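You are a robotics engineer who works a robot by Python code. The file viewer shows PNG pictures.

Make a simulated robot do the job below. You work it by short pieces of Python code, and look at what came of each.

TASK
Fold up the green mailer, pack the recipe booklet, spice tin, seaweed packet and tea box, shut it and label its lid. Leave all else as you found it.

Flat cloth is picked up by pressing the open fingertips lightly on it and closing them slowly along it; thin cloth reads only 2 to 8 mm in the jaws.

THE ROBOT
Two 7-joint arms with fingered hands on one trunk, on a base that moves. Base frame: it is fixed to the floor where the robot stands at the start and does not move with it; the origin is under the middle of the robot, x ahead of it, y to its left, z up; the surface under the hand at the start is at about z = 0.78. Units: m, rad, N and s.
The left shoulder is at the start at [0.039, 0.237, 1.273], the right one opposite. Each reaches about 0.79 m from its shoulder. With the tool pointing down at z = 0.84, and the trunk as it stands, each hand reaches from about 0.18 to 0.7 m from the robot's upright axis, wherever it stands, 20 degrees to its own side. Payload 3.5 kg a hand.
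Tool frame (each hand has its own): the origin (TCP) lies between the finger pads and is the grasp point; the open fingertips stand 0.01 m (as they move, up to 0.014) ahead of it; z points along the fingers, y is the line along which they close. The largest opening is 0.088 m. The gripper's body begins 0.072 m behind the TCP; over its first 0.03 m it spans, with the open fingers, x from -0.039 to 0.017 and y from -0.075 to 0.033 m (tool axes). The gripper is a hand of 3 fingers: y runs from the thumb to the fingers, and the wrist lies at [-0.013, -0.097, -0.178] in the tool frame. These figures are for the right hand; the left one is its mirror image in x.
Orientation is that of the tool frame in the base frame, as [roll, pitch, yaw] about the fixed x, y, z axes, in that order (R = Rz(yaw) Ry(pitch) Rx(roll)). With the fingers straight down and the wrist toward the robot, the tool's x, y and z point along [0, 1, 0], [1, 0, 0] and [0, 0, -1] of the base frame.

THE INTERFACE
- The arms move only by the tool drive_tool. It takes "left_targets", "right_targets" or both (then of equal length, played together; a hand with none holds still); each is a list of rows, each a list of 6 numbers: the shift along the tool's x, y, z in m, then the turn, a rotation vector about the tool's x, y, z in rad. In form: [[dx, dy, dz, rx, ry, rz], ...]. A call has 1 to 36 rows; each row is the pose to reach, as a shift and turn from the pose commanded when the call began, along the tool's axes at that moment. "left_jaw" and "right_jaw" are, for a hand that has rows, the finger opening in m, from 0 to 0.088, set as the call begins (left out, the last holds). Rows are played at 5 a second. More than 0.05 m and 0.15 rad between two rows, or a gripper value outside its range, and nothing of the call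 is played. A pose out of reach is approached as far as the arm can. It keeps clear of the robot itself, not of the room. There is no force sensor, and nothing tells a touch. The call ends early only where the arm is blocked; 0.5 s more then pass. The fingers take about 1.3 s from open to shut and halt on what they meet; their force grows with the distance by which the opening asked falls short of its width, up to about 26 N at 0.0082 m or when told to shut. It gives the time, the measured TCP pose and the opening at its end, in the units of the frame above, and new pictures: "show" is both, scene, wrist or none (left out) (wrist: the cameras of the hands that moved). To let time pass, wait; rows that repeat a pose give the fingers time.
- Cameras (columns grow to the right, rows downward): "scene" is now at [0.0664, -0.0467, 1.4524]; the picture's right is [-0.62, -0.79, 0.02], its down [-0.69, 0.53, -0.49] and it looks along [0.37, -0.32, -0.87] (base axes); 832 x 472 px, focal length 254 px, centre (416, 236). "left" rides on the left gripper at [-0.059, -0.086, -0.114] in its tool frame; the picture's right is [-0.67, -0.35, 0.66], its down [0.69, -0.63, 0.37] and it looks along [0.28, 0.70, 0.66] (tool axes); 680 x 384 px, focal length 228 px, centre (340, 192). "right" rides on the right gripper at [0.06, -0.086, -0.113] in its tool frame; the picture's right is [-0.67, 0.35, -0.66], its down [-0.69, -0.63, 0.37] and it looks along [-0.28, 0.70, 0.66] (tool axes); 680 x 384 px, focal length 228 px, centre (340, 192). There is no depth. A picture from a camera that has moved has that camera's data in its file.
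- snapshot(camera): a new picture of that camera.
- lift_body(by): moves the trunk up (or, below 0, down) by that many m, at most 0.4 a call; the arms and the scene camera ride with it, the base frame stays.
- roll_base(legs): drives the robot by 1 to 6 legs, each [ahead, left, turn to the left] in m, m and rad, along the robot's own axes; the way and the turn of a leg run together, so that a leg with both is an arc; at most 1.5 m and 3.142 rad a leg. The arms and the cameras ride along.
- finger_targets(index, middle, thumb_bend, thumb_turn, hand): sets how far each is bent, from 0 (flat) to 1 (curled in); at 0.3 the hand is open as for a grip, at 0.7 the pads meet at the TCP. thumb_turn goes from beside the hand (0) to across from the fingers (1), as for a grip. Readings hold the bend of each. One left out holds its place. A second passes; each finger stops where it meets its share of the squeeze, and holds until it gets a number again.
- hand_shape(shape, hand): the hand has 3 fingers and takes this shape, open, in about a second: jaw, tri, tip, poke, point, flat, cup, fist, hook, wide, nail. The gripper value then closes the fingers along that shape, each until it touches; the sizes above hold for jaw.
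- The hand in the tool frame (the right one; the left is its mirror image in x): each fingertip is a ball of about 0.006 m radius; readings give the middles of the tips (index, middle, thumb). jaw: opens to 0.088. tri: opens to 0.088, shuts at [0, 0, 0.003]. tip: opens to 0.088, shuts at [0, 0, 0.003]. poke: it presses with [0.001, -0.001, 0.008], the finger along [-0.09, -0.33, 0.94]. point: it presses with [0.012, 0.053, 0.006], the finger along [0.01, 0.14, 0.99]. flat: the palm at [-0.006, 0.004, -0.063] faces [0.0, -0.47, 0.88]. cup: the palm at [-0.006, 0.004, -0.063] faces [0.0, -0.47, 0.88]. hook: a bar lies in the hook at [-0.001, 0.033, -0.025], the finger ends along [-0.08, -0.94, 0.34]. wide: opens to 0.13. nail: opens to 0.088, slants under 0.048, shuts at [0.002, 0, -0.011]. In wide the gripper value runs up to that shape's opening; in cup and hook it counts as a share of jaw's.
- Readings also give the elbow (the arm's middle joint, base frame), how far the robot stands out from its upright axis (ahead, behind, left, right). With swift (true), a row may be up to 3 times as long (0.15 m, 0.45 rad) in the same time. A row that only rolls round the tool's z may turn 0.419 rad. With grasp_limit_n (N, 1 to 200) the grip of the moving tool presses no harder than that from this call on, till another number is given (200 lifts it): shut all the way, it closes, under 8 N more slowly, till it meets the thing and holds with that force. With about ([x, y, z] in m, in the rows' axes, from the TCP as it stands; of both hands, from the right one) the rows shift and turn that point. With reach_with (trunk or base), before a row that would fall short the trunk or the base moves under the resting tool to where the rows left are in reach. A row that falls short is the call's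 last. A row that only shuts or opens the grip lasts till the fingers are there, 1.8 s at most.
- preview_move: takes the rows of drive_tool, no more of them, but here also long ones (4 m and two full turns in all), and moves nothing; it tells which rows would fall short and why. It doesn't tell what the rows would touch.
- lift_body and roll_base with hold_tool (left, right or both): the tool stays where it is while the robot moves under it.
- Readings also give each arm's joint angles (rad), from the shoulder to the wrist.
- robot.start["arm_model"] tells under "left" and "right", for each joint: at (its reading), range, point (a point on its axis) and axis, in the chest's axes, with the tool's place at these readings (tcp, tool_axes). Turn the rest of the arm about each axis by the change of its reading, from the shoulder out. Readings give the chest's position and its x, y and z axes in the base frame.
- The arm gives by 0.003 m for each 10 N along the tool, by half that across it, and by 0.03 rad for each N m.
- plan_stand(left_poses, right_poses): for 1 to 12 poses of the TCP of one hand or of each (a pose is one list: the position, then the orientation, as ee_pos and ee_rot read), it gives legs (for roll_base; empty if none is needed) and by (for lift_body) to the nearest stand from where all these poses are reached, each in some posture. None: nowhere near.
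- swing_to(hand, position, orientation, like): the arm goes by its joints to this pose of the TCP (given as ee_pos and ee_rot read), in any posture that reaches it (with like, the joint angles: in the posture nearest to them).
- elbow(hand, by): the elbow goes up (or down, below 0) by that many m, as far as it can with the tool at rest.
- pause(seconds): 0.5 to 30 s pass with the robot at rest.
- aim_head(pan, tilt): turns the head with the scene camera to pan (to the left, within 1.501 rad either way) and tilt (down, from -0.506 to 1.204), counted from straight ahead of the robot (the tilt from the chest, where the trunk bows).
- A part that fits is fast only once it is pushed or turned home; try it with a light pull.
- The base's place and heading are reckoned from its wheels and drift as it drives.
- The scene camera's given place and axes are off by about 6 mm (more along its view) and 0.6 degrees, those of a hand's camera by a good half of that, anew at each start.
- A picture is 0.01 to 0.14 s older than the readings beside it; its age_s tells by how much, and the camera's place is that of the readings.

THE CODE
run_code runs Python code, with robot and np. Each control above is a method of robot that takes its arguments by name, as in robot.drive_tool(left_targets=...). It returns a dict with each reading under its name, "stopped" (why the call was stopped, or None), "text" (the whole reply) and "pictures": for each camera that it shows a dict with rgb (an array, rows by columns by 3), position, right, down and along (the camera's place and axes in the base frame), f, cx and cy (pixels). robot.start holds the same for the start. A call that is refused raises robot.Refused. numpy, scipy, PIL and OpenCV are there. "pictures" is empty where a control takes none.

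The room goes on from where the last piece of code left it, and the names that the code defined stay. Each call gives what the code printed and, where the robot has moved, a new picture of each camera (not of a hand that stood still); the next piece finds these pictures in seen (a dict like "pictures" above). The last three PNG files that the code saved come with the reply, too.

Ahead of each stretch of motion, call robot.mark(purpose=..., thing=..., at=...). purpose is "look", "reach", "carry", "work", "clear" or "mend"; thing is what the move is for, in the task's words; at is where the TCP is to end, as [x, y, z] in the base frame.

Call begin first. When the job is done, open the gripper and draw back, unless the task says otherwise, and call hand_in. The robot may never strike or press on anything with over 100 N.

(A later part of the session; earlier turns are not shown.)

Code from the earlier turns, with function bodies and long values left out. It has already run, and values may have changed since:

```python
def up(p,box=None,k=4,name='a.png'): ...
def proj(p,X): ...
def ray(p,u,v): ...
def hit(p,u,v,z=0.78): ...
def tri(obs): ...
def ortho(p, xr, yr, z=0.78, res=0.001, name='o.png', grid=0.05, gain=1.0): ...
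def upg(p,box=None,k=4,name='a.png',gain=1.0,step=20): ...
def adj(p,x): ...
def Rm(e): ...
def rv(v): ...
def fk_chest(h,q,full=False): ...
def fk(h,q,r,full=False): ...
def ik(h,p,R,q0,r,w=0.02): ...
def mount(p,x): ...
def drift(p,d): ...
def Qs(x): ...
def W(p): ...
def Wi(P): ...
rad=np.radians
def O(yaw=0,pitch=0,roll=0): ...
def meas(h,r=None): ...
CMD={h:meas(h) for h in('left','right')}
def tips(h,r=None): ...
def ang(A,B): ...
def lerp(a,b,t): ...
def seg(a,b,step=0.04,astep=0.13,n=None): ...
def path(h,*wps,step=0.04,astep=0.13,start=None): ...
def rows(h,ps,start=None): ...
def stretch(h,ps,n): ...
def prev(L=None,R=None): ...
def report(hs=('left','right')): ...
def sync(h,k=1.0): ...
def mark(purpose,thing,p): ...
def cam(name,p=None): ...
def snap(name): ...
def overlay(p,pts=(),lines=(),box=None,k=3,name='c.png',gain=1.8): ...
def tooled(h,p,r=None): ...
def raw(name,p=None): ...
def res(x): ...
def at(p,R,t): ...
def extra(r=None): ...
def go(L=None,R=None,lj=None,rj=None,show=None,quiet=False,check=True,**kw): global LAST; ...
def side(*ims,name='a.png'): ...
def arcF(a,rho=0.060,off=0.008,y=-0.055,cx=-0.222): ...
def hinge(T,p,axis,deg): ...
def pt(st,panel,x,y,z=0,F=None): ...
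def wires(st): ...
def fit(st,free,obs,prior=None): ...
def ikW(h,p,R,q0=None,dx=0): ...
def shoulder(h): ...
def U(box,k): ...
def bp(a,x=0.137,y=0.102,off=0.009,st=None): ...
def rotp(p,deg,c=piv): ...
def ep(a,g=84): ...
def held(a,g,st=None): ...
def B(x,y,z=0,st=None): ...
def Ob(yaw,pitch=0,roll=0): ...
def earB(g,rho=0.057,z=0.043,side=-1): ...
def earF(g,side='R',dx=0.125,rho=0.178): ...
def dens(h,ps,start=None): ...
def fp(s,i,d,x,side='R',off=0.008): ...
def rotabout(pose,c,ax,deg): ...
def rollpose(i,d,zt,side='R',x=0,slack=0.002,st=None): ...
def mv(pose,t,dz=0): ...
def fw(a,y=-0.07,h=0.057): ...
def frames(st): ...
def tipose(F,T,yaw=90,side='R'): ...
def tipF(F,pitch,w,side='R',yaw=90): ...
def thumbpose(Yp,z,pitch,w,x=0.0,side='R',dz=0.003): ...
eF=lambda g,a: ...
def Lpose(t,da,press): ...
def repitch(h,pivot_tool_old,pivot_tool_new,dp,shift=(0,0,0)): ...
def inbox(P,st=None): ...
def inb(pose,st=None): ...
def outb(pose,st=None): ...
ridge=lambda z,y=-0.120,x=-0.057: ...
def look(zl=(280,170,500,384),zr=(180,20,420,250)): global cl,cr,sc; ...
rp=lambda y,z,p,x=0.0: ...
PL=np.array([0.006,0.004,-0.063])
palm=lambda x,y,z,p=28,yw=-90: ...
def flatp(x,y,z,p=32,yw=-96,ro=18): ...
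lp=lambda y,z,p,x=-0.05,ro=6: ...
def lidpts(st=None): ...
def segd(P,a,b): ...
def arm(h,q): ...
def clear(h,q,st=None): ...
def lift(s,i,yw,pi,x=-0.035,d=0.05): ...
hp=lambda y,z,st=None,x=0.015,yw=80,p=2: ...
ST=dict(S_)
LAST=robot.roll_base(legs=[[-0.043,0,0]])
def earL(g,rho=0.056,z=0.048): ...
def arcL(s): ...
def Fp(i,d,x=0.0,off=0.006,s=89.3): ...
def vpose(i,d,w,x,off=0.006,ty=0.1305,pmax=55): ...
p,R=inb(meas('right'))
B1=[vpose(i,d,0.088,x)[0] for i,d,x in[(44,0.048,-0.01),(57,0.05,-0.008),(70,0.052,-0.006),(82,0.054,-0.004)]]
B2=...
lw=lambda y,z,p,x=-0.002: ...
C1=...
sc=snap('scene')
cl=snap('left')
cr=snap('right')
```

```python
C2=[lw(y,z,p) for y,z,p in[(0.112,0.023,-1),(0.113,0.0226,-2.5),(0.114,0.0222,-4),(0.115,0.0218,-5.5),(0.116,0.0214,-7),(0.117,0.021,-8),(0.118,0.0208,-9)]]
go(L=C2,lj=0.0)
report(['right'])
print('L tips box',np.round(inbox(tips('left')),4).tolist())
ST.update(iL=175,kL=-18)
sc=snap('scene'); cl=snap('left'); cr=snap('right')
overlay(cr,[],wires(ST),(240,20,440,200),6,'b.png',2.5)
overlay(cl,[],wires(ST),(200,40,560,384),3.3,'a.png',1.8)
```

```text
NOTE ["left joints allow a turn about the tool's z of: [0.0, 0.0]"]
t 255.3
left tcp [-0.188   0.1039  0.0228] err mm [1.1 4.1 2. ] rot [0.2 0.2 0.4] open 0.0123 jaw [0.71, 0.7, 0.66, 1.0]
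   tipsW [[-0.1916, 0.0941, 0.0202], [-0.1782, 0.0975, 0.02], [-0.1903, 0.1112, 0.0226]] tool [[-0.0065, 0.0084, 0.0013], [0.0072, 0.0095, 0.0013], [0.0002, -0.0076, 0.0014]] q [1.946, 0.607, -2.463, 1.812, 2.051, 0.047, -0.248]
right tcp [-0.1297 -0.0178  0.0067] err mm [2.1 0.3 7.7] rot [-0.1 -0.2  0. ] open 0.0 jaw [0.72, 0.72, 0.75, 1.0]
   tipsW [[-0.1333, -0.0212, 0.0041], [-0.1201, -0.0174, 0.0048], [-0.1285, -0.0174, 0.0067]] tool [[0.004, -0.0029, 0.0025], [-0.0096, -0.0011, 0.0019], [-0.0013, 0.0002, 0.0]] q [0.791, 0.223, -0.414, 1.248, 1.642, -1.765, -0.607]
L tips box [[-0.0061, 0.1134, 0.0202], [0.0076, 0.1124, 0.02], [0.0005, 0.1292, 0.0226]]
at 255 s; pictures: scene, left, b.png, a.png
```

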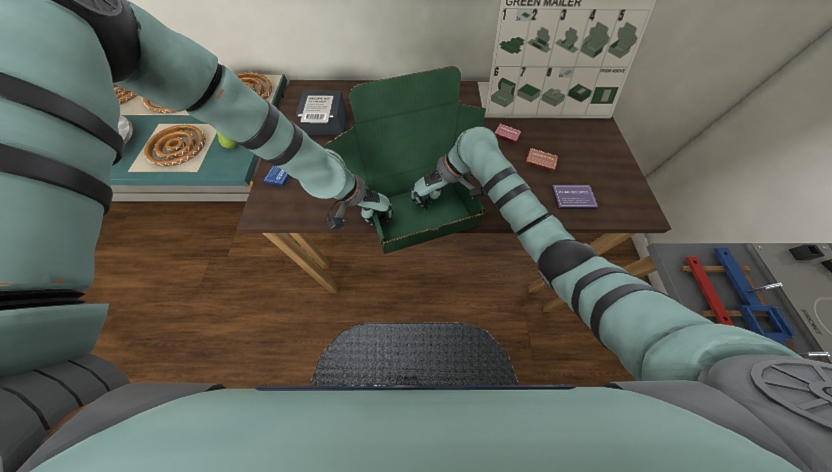

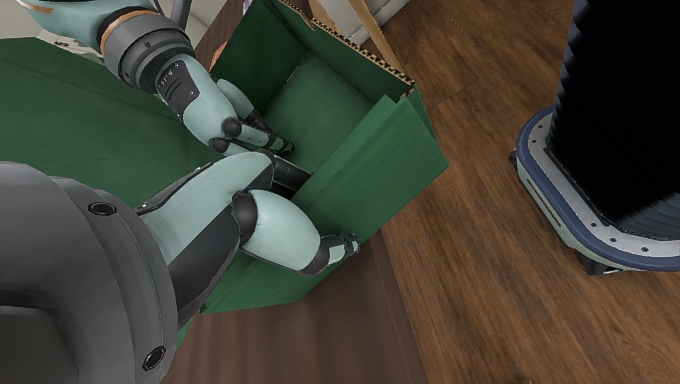

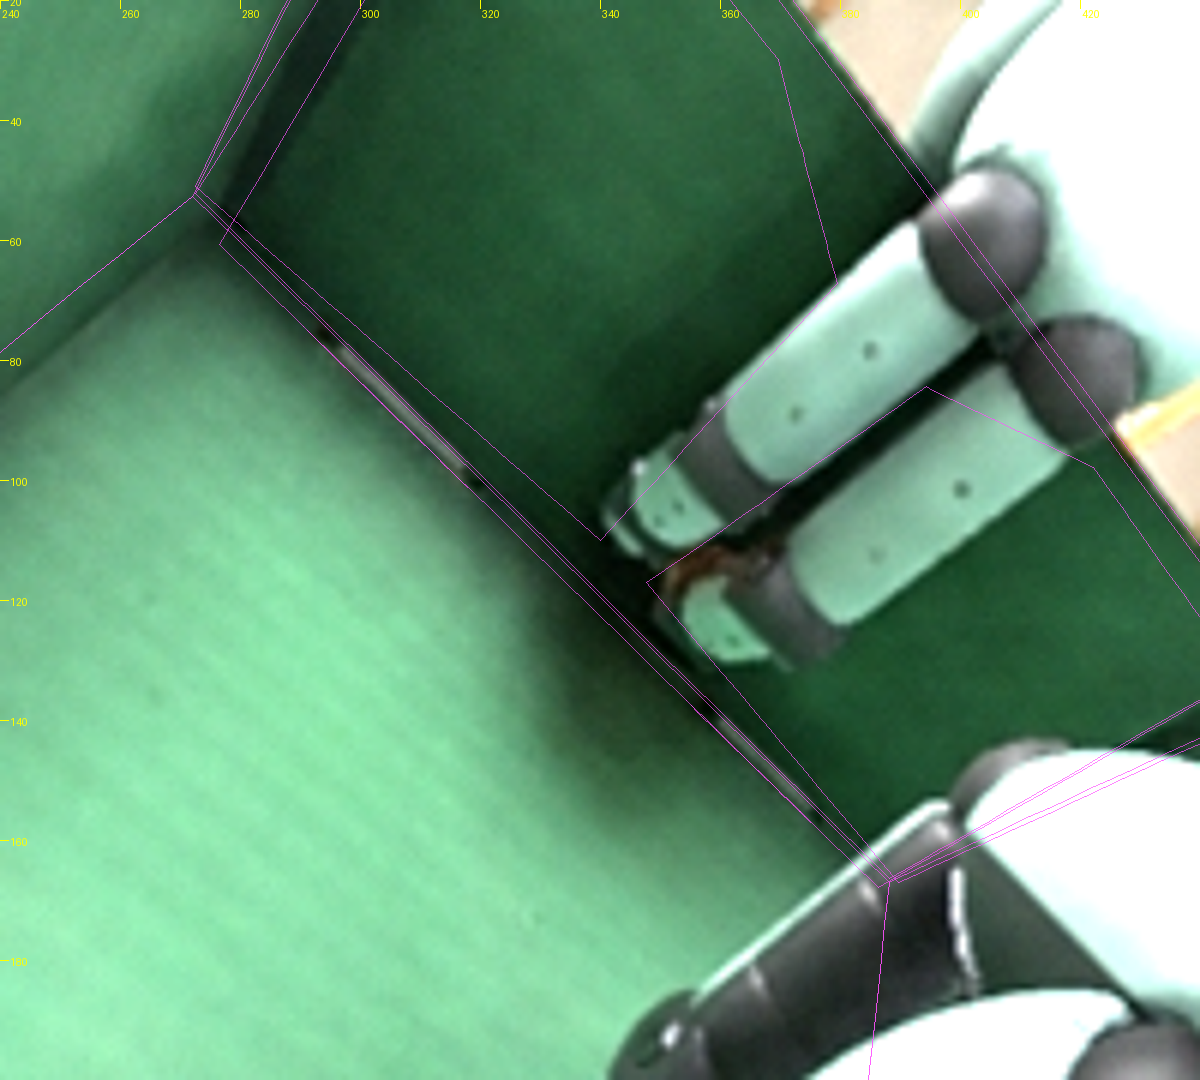

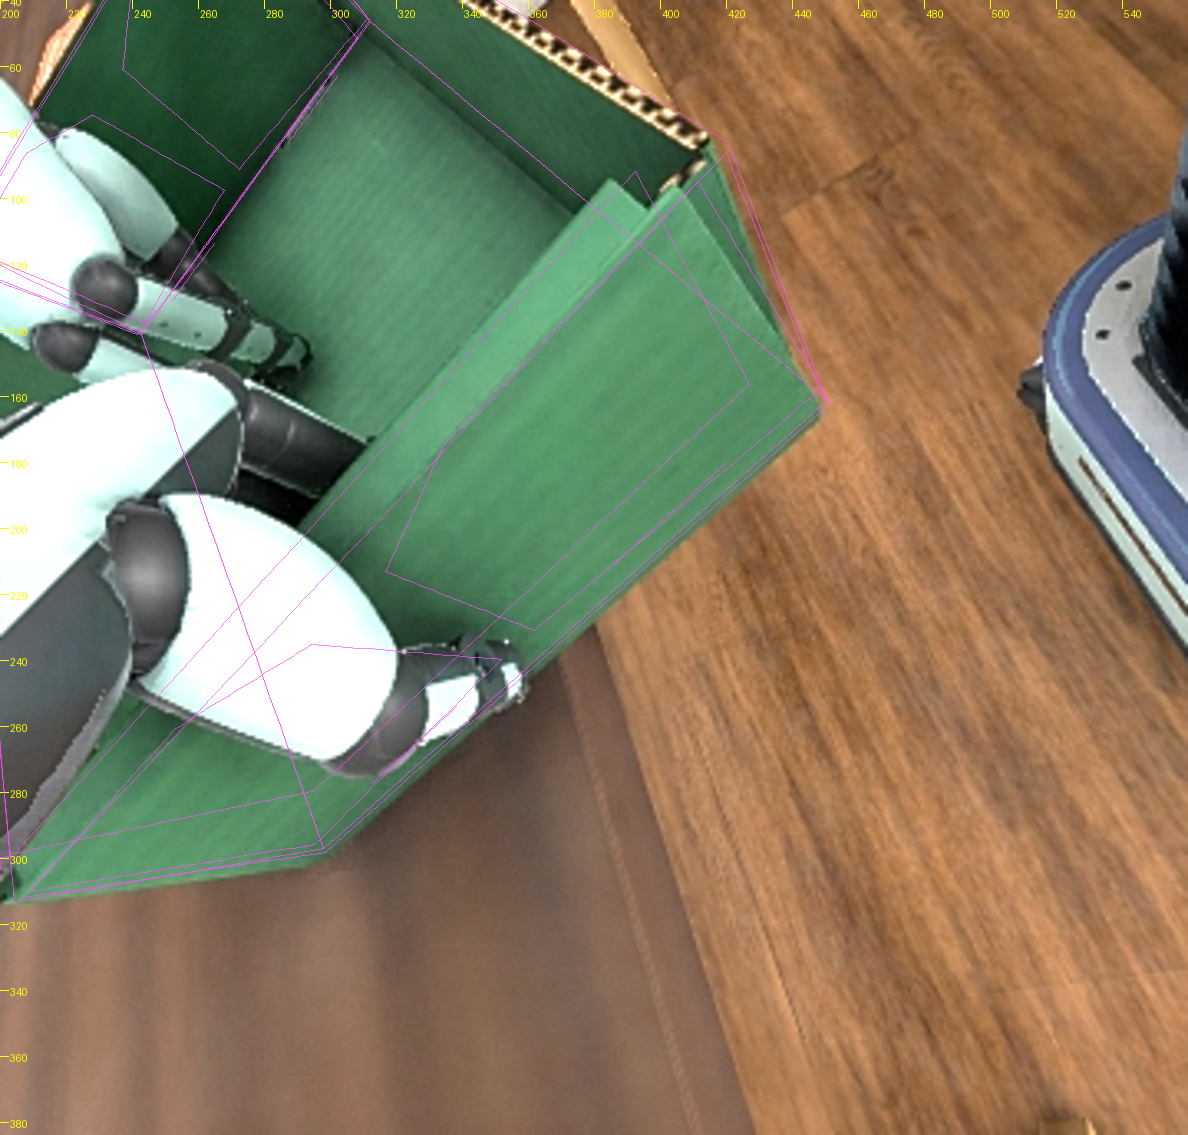

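```python
cr0=cr
go(L=[lw(0.1205,0.0195,-9),lw(0.1225,0.017,-9),lw(0.1225,0.014,-9),lw(0.1225,0.012,-9)])
report(['right'])
print('L tips box',np.round(inbox(tips('left')),4).tolist())
cr=snap('right'); cl=snap('left')
side(upg(cr0,(275,50,385,165),6,None,3.5,10),upg(cr,(275,50,385,165),6,None,3.5,10),name='b.png')
overlay(cl,[],wires(ST),(200,40,560,384),3.3,'a.png',1.8)
```

```text
NOTE ["left joints allow a turn about the tool's z of: [0.0, 0.0]"]
t 256.4
left tcp [-0.187   0.1044  0.0193] err mm [3.6 0.3 7.3] rot [-0.   0.1  0.4] open 0.0128 jaw [0.7, 0.7, 0.67, 1.0]
   tipsW [[-0.1893, 0.0938, 0.017], [-0.1761, 0.0977, 0.0172], [-0.1889, 0.1116, 0.0189]] tool [[-0.0056, 0.0095, 0.0008], [0.0081, 0.01, 0.0005], [0.0005, -0.0073, 0.0016]] q [1.937, 0.609, -2.464, 1.808, 2.04, 0.056, -0.251]
right tcp [-0.1298 -0.0178  0.0067] err mm [2.  0.3 7.7] rot [ 0.  -0.3 -0.1] open 0.0 jaw [0.72, 0.72, 0.75, 1.0]
   tipsW [[-0.1334, -0.0212, 0.0041], [-0.1202, -0.0174, 0.0048], [-0.1286, -0.0174, 0.0067]] tool [[0.004, -0.0029, 0.0025], [-0.0096, -0.0011, 0.0019], [-0.0013, 0.0002, 0.0]] q [0.791, 0.222, -0.412, 1.241, 1.641, -1.761, -0.613]
L tips box [[-0.004, 0.1124, 0.017], [0.0097, 0.1119, 0.0172], [0.002, 0.1291, 0.0189]]
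at 256 s; pictures: scene, b.png, a.png
```

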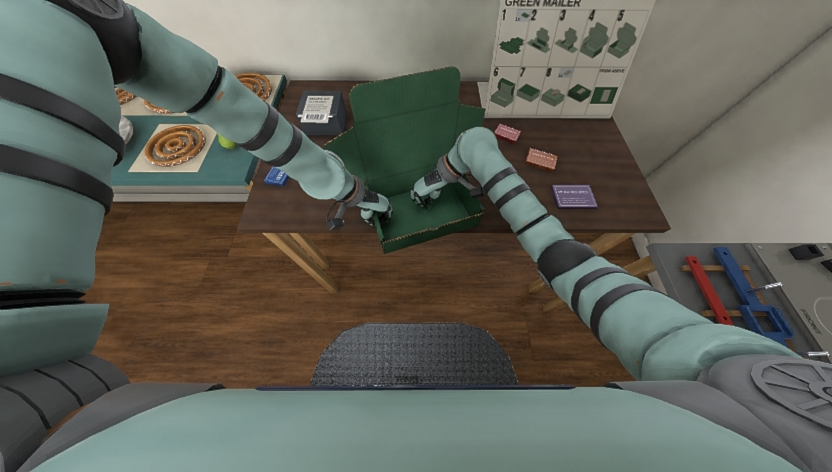

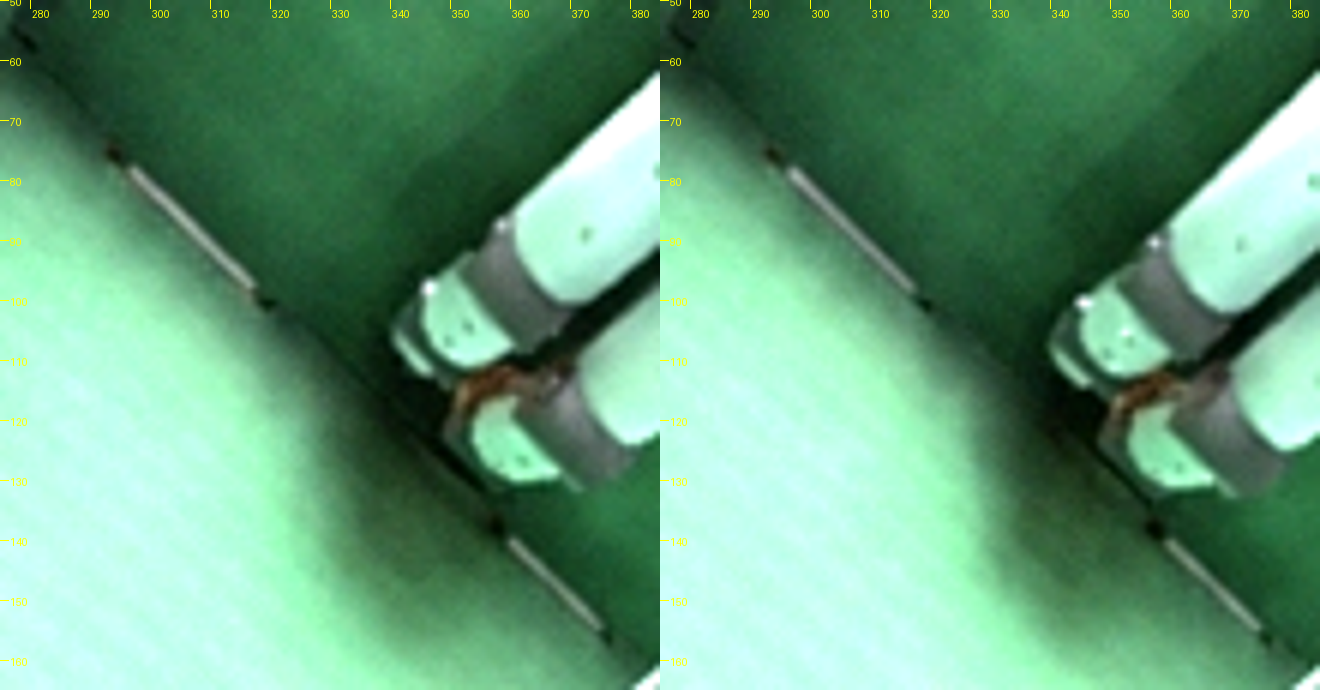

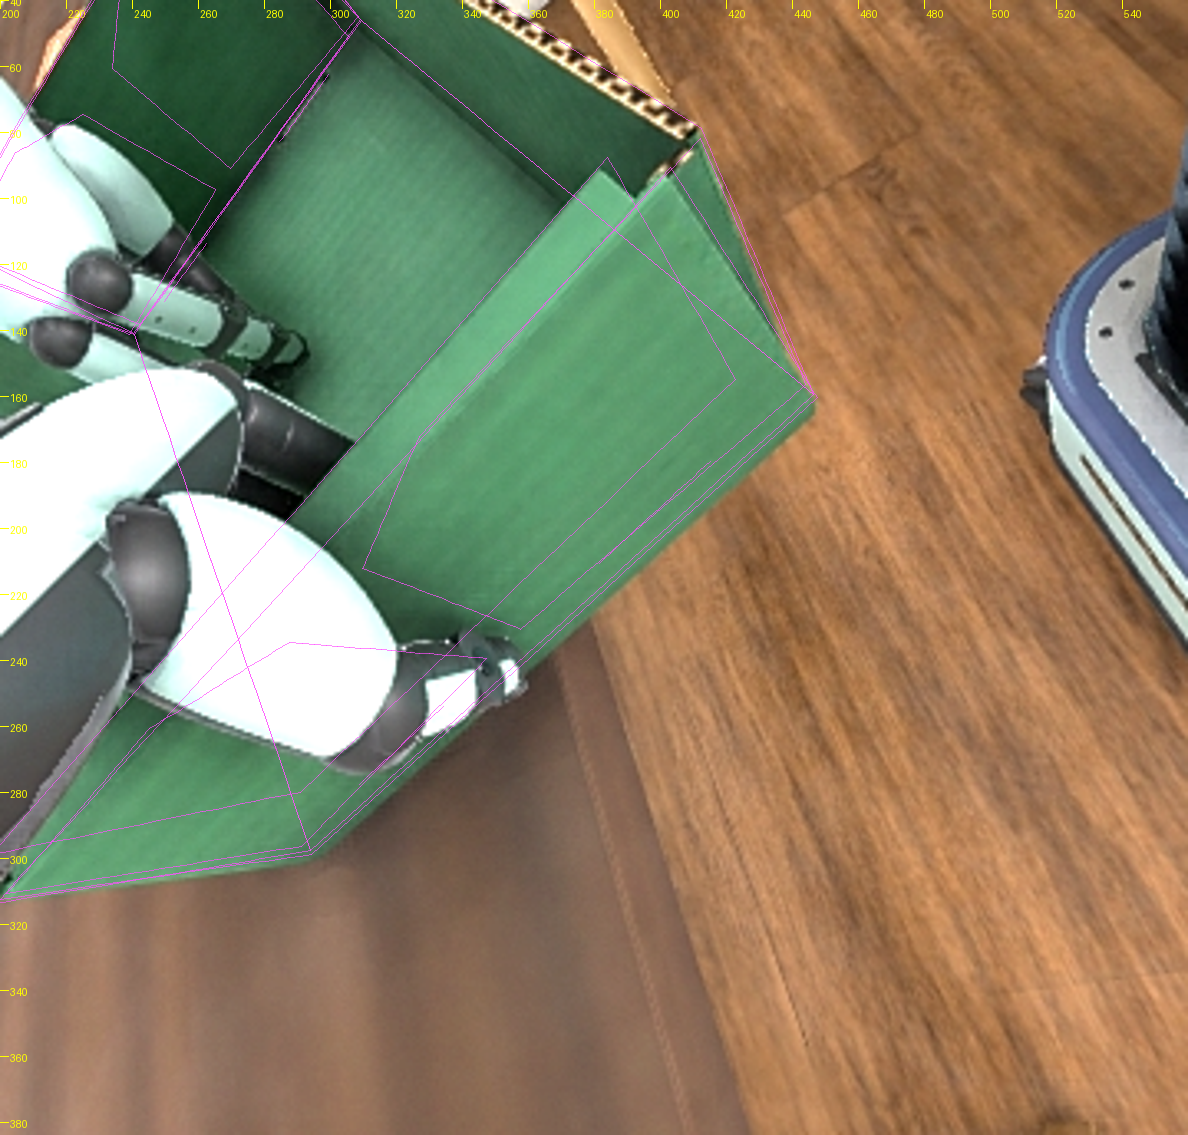

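```python
sc=snap('scene')
ortho(sc,(-0.2,0.22),(-0.55,-0.2),z=0.005,res=0.0005,name='a.png',gain=1.5)
ortho(sc,(-0.1,0.3),(0.2,0.5),z=0.01,res=0.0005,name='b.png',gain=1.5)
upg(sc,(480,110,620,220),8,'c.png',1.3,10)
```

```text
at 256 s; pictures: a.png, b.png, c.png
```

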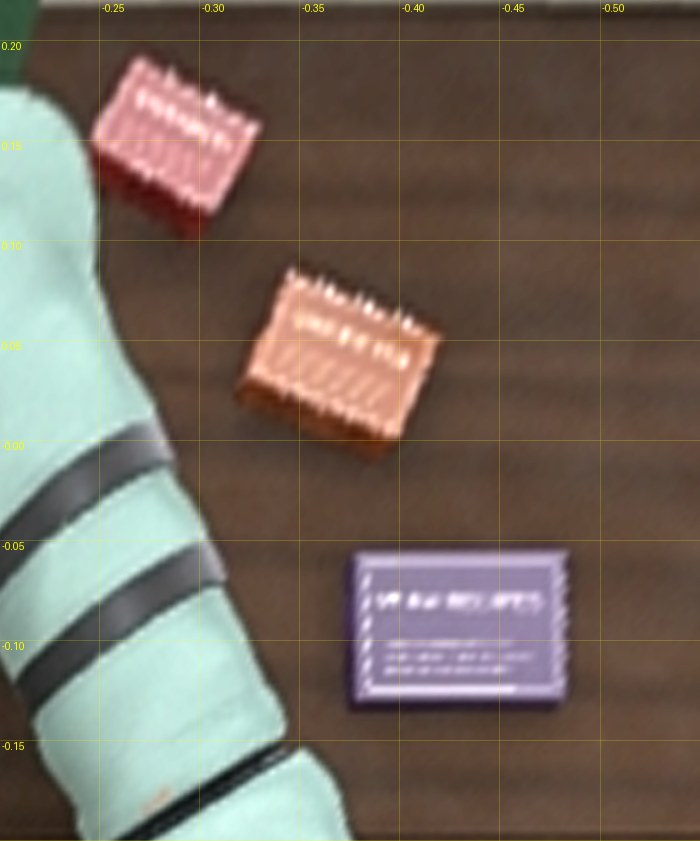

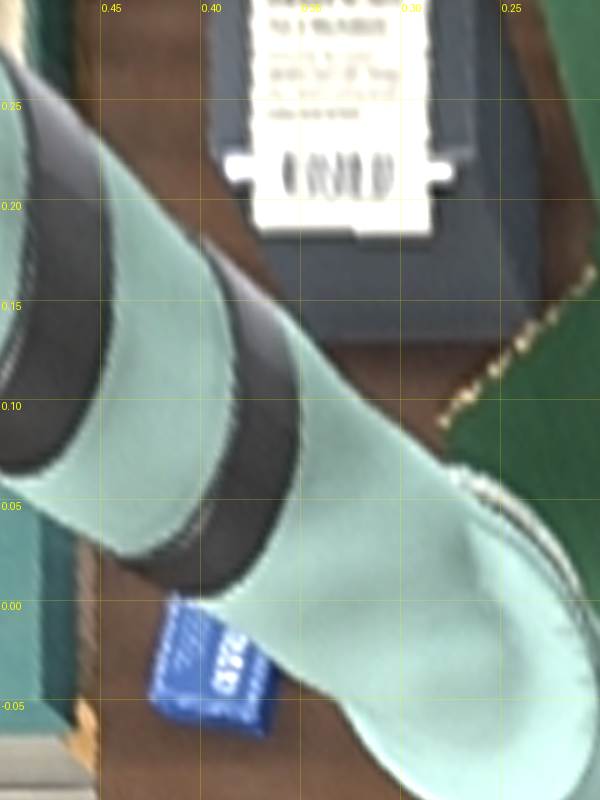

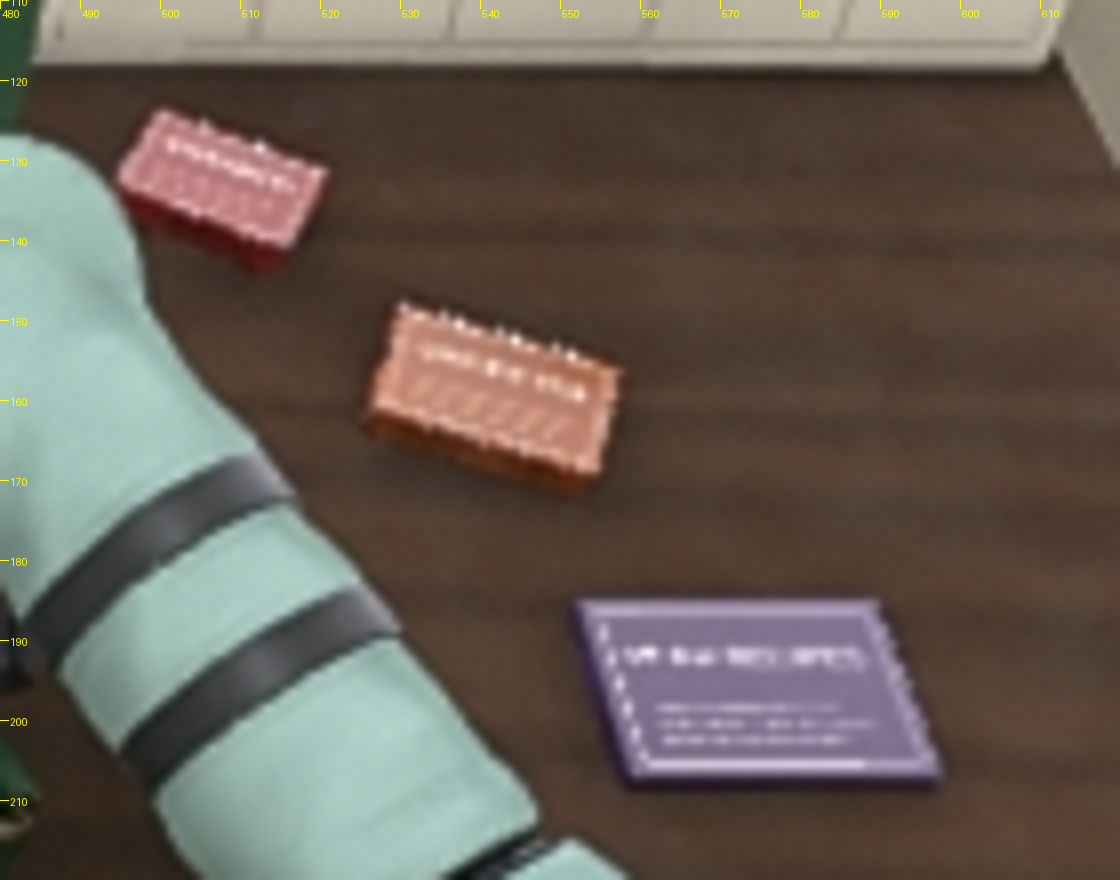

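```python
ROLL=0.17
Rw=dens('right',[hp(-0.012,0.02),hp(-0.018,0.065,x=0.005),hp(-0.04,0.105,x=-0.02,yw=70,p=2),(np.array([-0.22,-0.22,0.125]),O(50,0)),(np.array([-0.094-ROLL,-0.43,0.11]),O(0,0))])
pL,RL=lw(0.1225,0.0198,-9)
pl=meas('left')[0]; pL[:2]=pl[:2]
Lw=[(pL,RL)]*4+[(pL+np.array([0.03,0.01,0])*t,rv([0,0,rad(-10*t)])@RL) for t in np.linspace(0,1,7)[1:]]
Lw+= [Lw[-1]]*(len(Rw)-len(Lw))
print(len(Rw),prev(L=Lw,R=Rw))
q=np.array(LAST['right_joint angles'])
for P in Rw[::3]+Rw[-1:]:
    q,e1,e2=ikW('right',*P,q0=q); print(P[0].round(3),q.round(2),round(e1,4),clear('right',q)[1],clear('right',q)[-2:])
print(LAST['stands out'])
```

```text
16 every row is in reach
left fingertips at the last pose, as now bent (base frame): [[0.224, -0.211, 0.799], [0.238, -0.211, 0.8], [0.229, -0.195, 0.802]]
right fingertips at the last pose, as now bent (base frame): [[0.059, -0.726, 0.891], [0.06, -0.74, 0.891], [0.061, -0.732, 0.893]]
[-0.132 -0.018  0.02 ] [ 0.79  0.24 -0.41  1.27  1.67 -1.79 -0.57] 0.0 [-0.354 -0.256  0.163] (np.float64(0.367), np.float64(0.088))
[-0.156 -0.056  0.105] [ 0.76  0.44 -0.41  1.69  1.79 -1.85 -0.14] 0.0 [-0.36  -0.319  0.174] (np.float64(0.397), np.float64(0.152))
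[-0.194 -0.154  0.117] [ 0.48  0.65 -0.22  2.05  1.7  -1.82  0.19] 0.0 [-0.434 -0.395  0.162] (np.float64(0.497), np.float64(0.266))
[-0.226 -0.25   0.123] [ 0.2   0.76  0.05  2.24  1.63 -1.81  0.4 ] 0.0 [-0.515 -0.437  0.163] (np.float64(0.58), np.float64(0.356))
[-0.245 -0.34   0.116] [-0.01  0.74  0.31  2.26  1.52 -1.78  0.49] 0.0 [-0.579 -0.441  0.16 ] (np.float64(0.587), np.float64(0.421))
[-0.264 -0.43   0.11 ] [-0.13  0.69  0.51  2.2   1.4  -1.76  0.59] 0.0 [-0.617 -0.435  0.158] (np.float64(0.589), np.float64(0.476))
[-0.264 -0.43   0.11 ] [-0.13  0.69  0.51  2.2   1.4  -1.76  0.59] 0.0 [-0.617 -0.435  0.158] (np.float64(0.589), np.float64(0.476))
[0.578, 0.253, 0.341, 0.334]
at 256 s; pictures: scene
```

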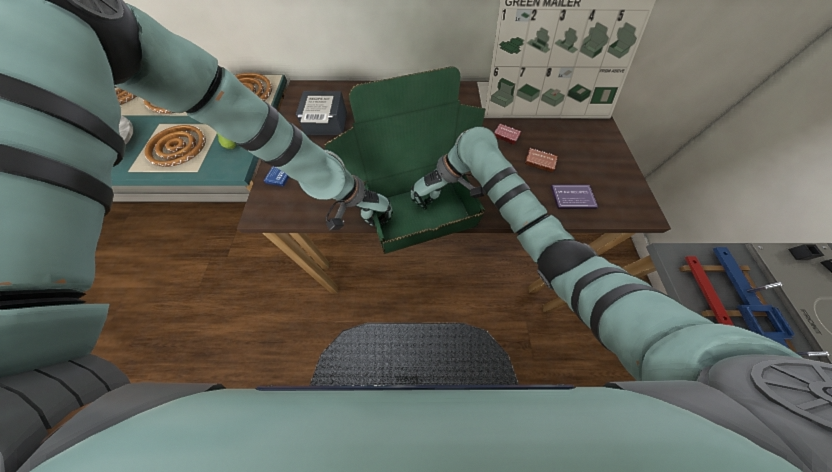

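```python
mark('carry','green mailer',Lw[-1][0])
go(L=Lw,R=Rw,rj=0.088)
ST.update(sL=89.5,iL=181,kL=-8)
sc=snap('scene'); cl=snap('left')
overlay(sc,[],wires(ST),(300,40,540,270),4.5,'c.png',1.5)
```

```text
NOTE ["left joints allow a turn about the tool's z of: [3.84, -0.349]", "right joints allow a turn about the tool's z of: [3.491, -4.712]"]
t 260.5
left tcp [-0.1546  0.1134  0.02  ] err mm [ 2.4 -0.9  0.2] rot [0.1 0.4 0. ] open 0.012 jaw [0.69, 0.68, 0.67, 1.0]
   tipsW [[-0.1596, 0.1033, 0.017], [-0.1441, 0.1037, 0.0165], [-0.1551, 0.1199, 0.0202]] tool [[-0.0064, 0.0096, 0.0015], [0.009, 0.0116, 0.0016], [0.0004, -0.0064, 0.0008]] q [1.642, 0.813, -2.021, 1.635, 2.168, -0.459, -0.55]
right tcp [-0.2622 -0.4304  0.1093] err mm [ 1.8 -0.4 -0.7] rot [-0.   0.1  0.2] open 0.0814 jaw [0.31, 0.3, 0.34, 0.98]
   tipsW [[-0.2132, -0.4258, 0.1074], [-0.2124, -0.4386, 0.1059], [-0.3123, -0.4307, 0.108]] tool [[0.0044, 0.049, 0.0018], [-0.0084, 0.0498, 0.0033], [-0.0001, -0.0501, 0.0014]] q [-0.168, 0.757, 0.487, 2.211, 1.395, -1.693, 0.614]
at 261 s; pictures: scene, right, left, c.png
```

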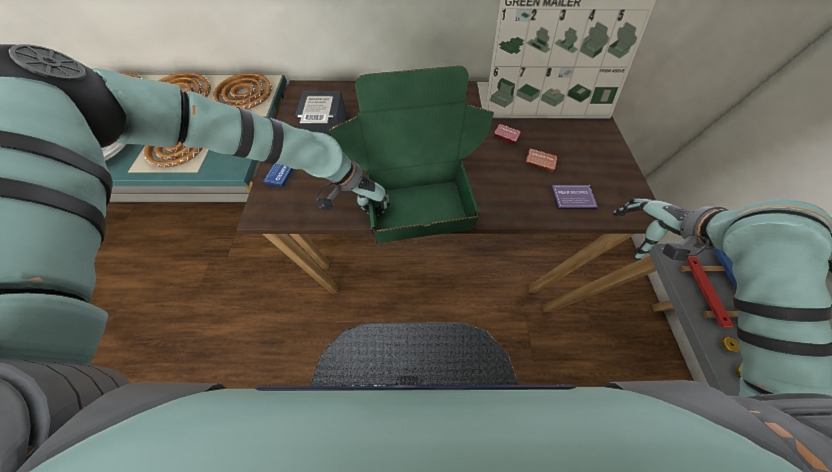

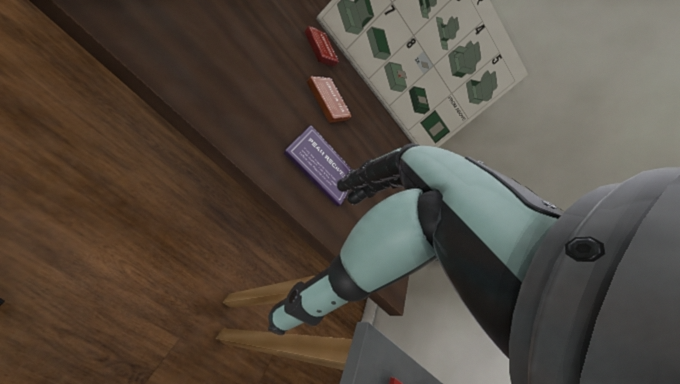

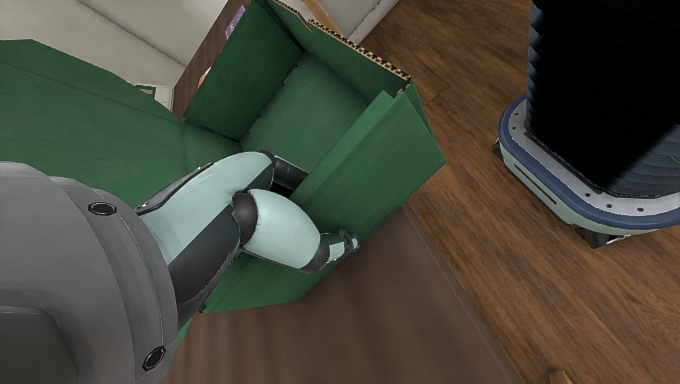

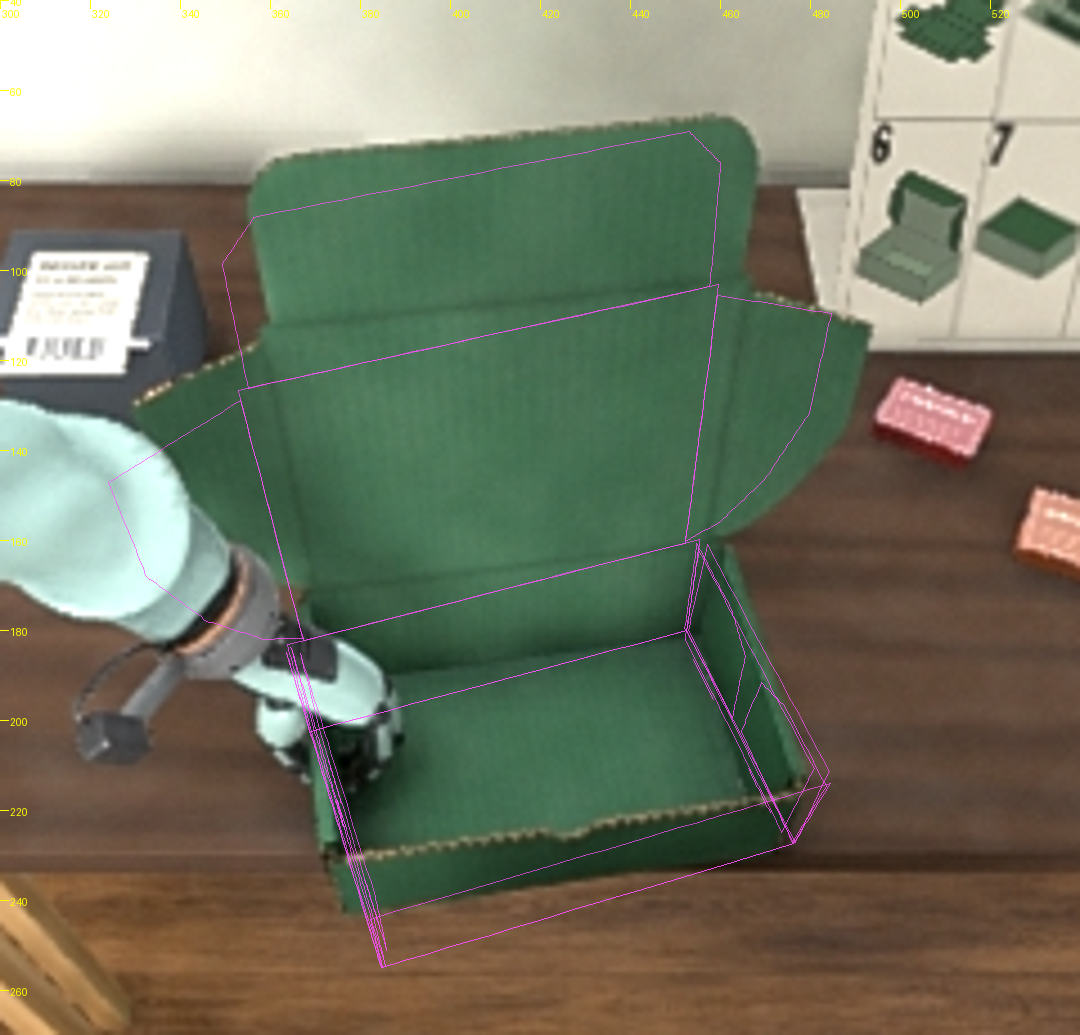

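```python
mark('carry','green mailer',CMD['left'][0]+[0.16,0,0])
LAST=robot.roll_base(legs=[[0.16,0,0]])
print(LAST['stopped'],LAST['robot x, y, heading'],extra())
dL=meas('left')[0]-CMD['left'][0]; print(dL, meas('right')[0]-CMD['right'][0])
sync('left');sync('right');report()
sc=snap('scene'); cl=snap('left'); cr=snap('right')
upg(sc,(300,40,540,270),4.5,'c.png',1.5,10)
upg(cr,None,2,'b.png',1.5)
upg(cl,None,2,'a.png',1.5)
```

```text
None [-0.0906, -0.2721, -0.105] []
[0.1604 0.0006 0.    ] [ 0.1629  0.0003 -0.0004]
left tcp [0.0035 0.115  0.0198] err mm [-0.  0.  0.] rot [0. 0. 0.] open 0.0121 jaw [0.7, 0.67, 0.67, 1.0]
   tipsW [[0.003, 0.1061, 0.0176], [0.014, 0.1052, 0.0163], [0.0046, 0.1214, 0.0198]] tool [[-0.0018, 0.009, 0.0008], [0.009, 0.0116, 0.0016], [0.0021, -0.0061, 0.001]] q [1.639, 0.813, -2.018, 1.634, 2.168, -0.461, -0.552]
right tcp [-0.1011 -0.4297  0.1096] err mm [0. 0. 0.] rot [-0.  0. -0.] open 0.0814 jaw [0.31, 0.3, 0.34, 0.98]
   tipsW [[-0.0522, -0.4251, 0.1078], [-0.0513, -0.4379, 0.1063], [-0.1512, -0.4301, 0.1082]] tool [[0.0044, 0.049, 0.0018], [-0.0084, 0.0498, 0.0033], [-0.0001, -0.0501, 0.0014]] q [-0.166, 0.757, 0.485, 2.21, 1.395, -1.693, 0.616]
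at 263 s; pictures: scene, right, left, c.png, b.png, a.png
```

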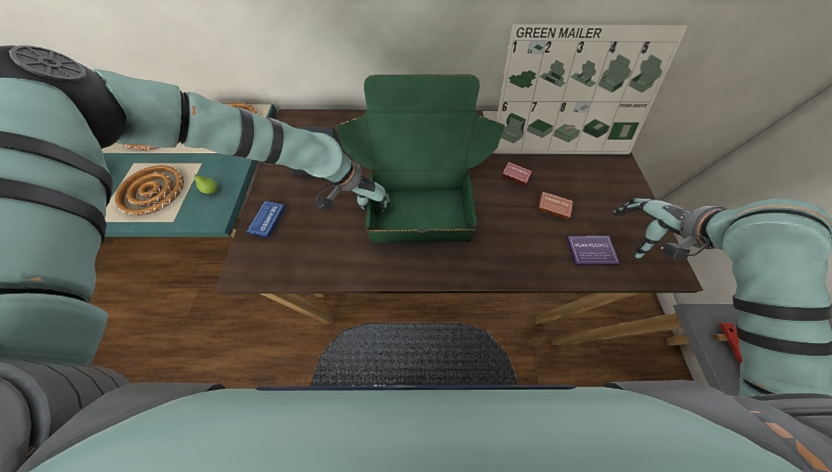

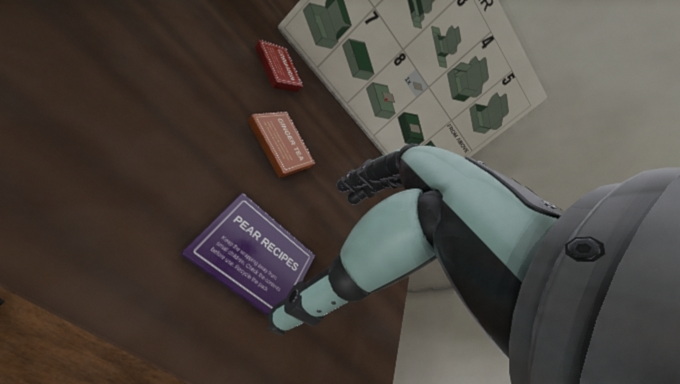

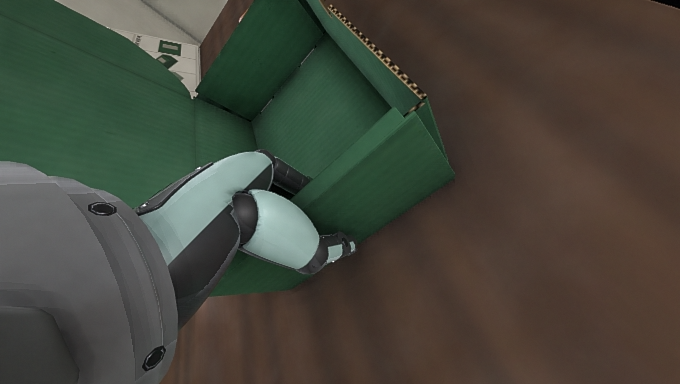

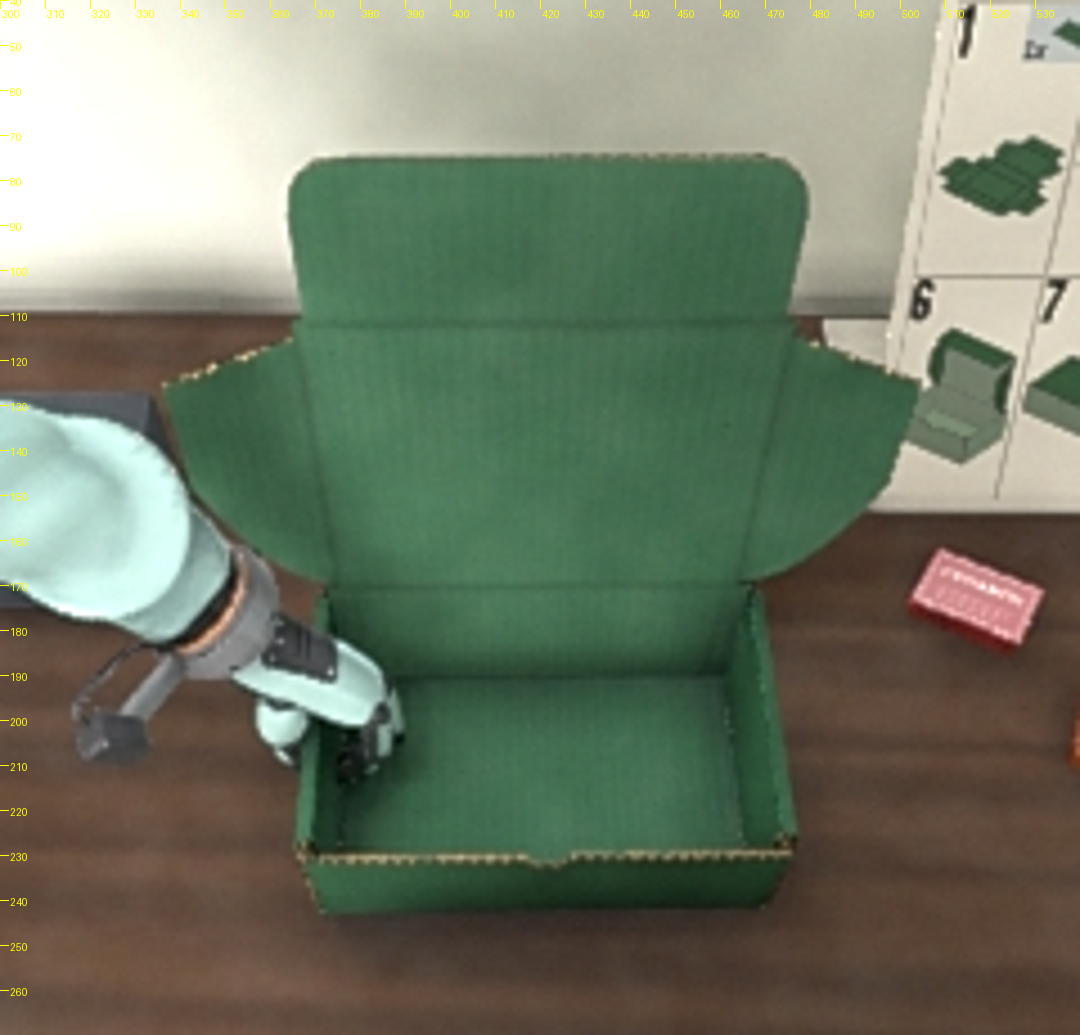

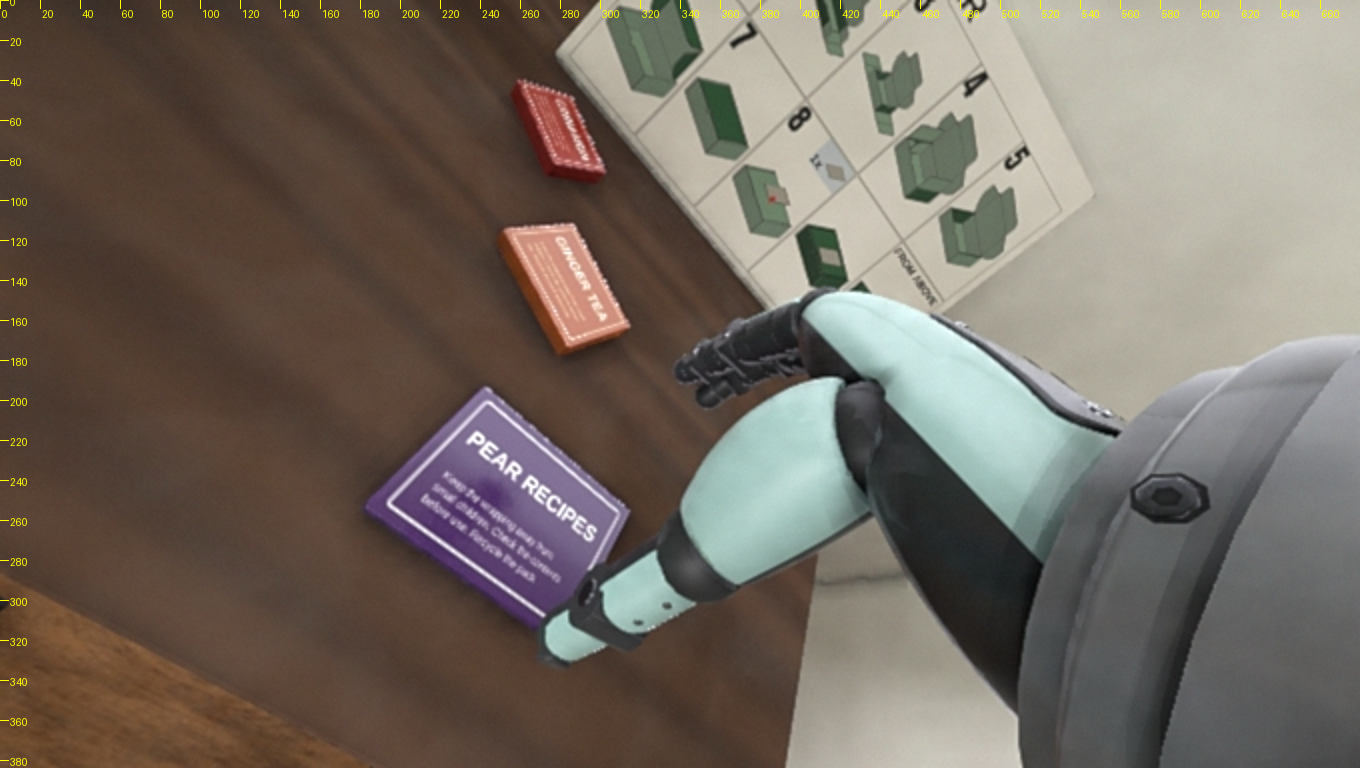

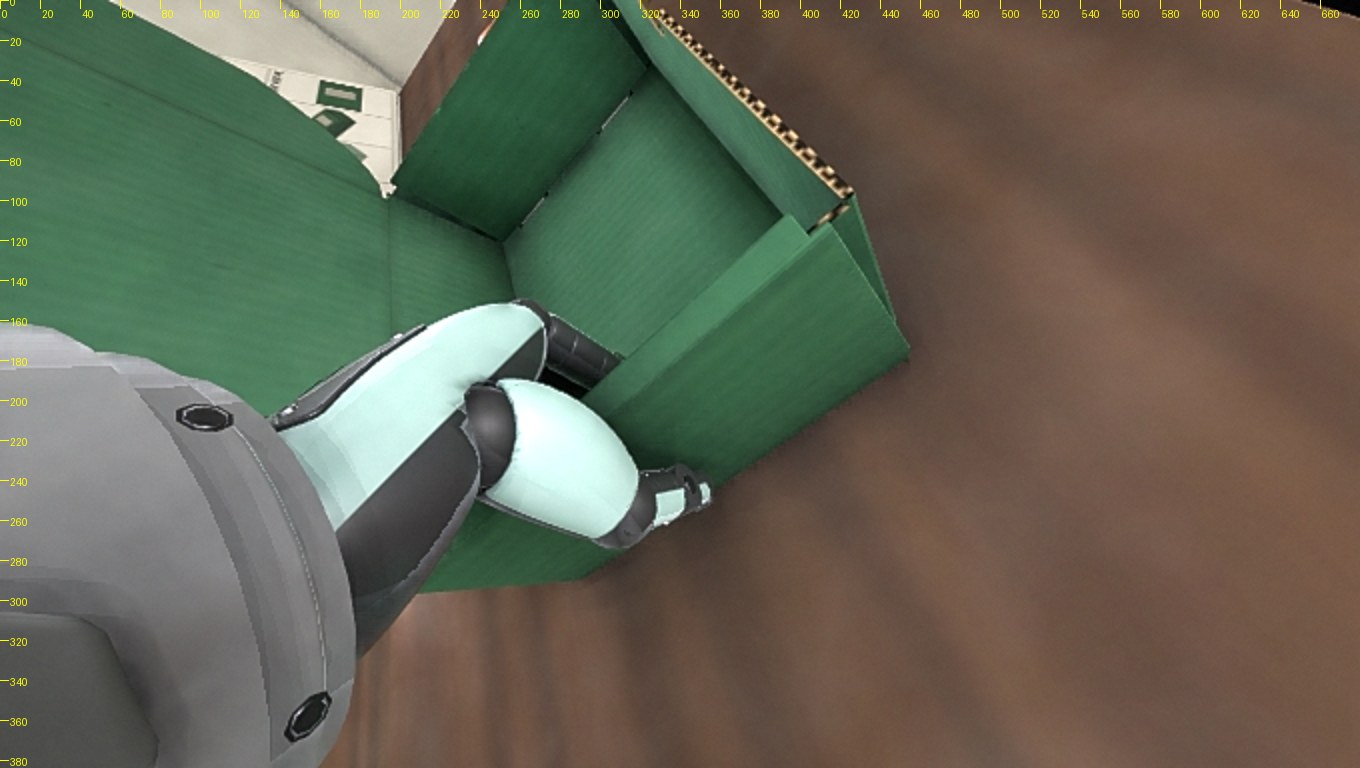

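```python
upg(sc,(490,150,630,280),8,'c.png',1.4,10)
upg(cr,(170,30,330,330),4,'b.png',1.6,10)
upg(sc,(230,190,300,250),10,'a.png',1.4,10)
```

```text
at 263 s; pictures: c.png, b.png, a.png
```

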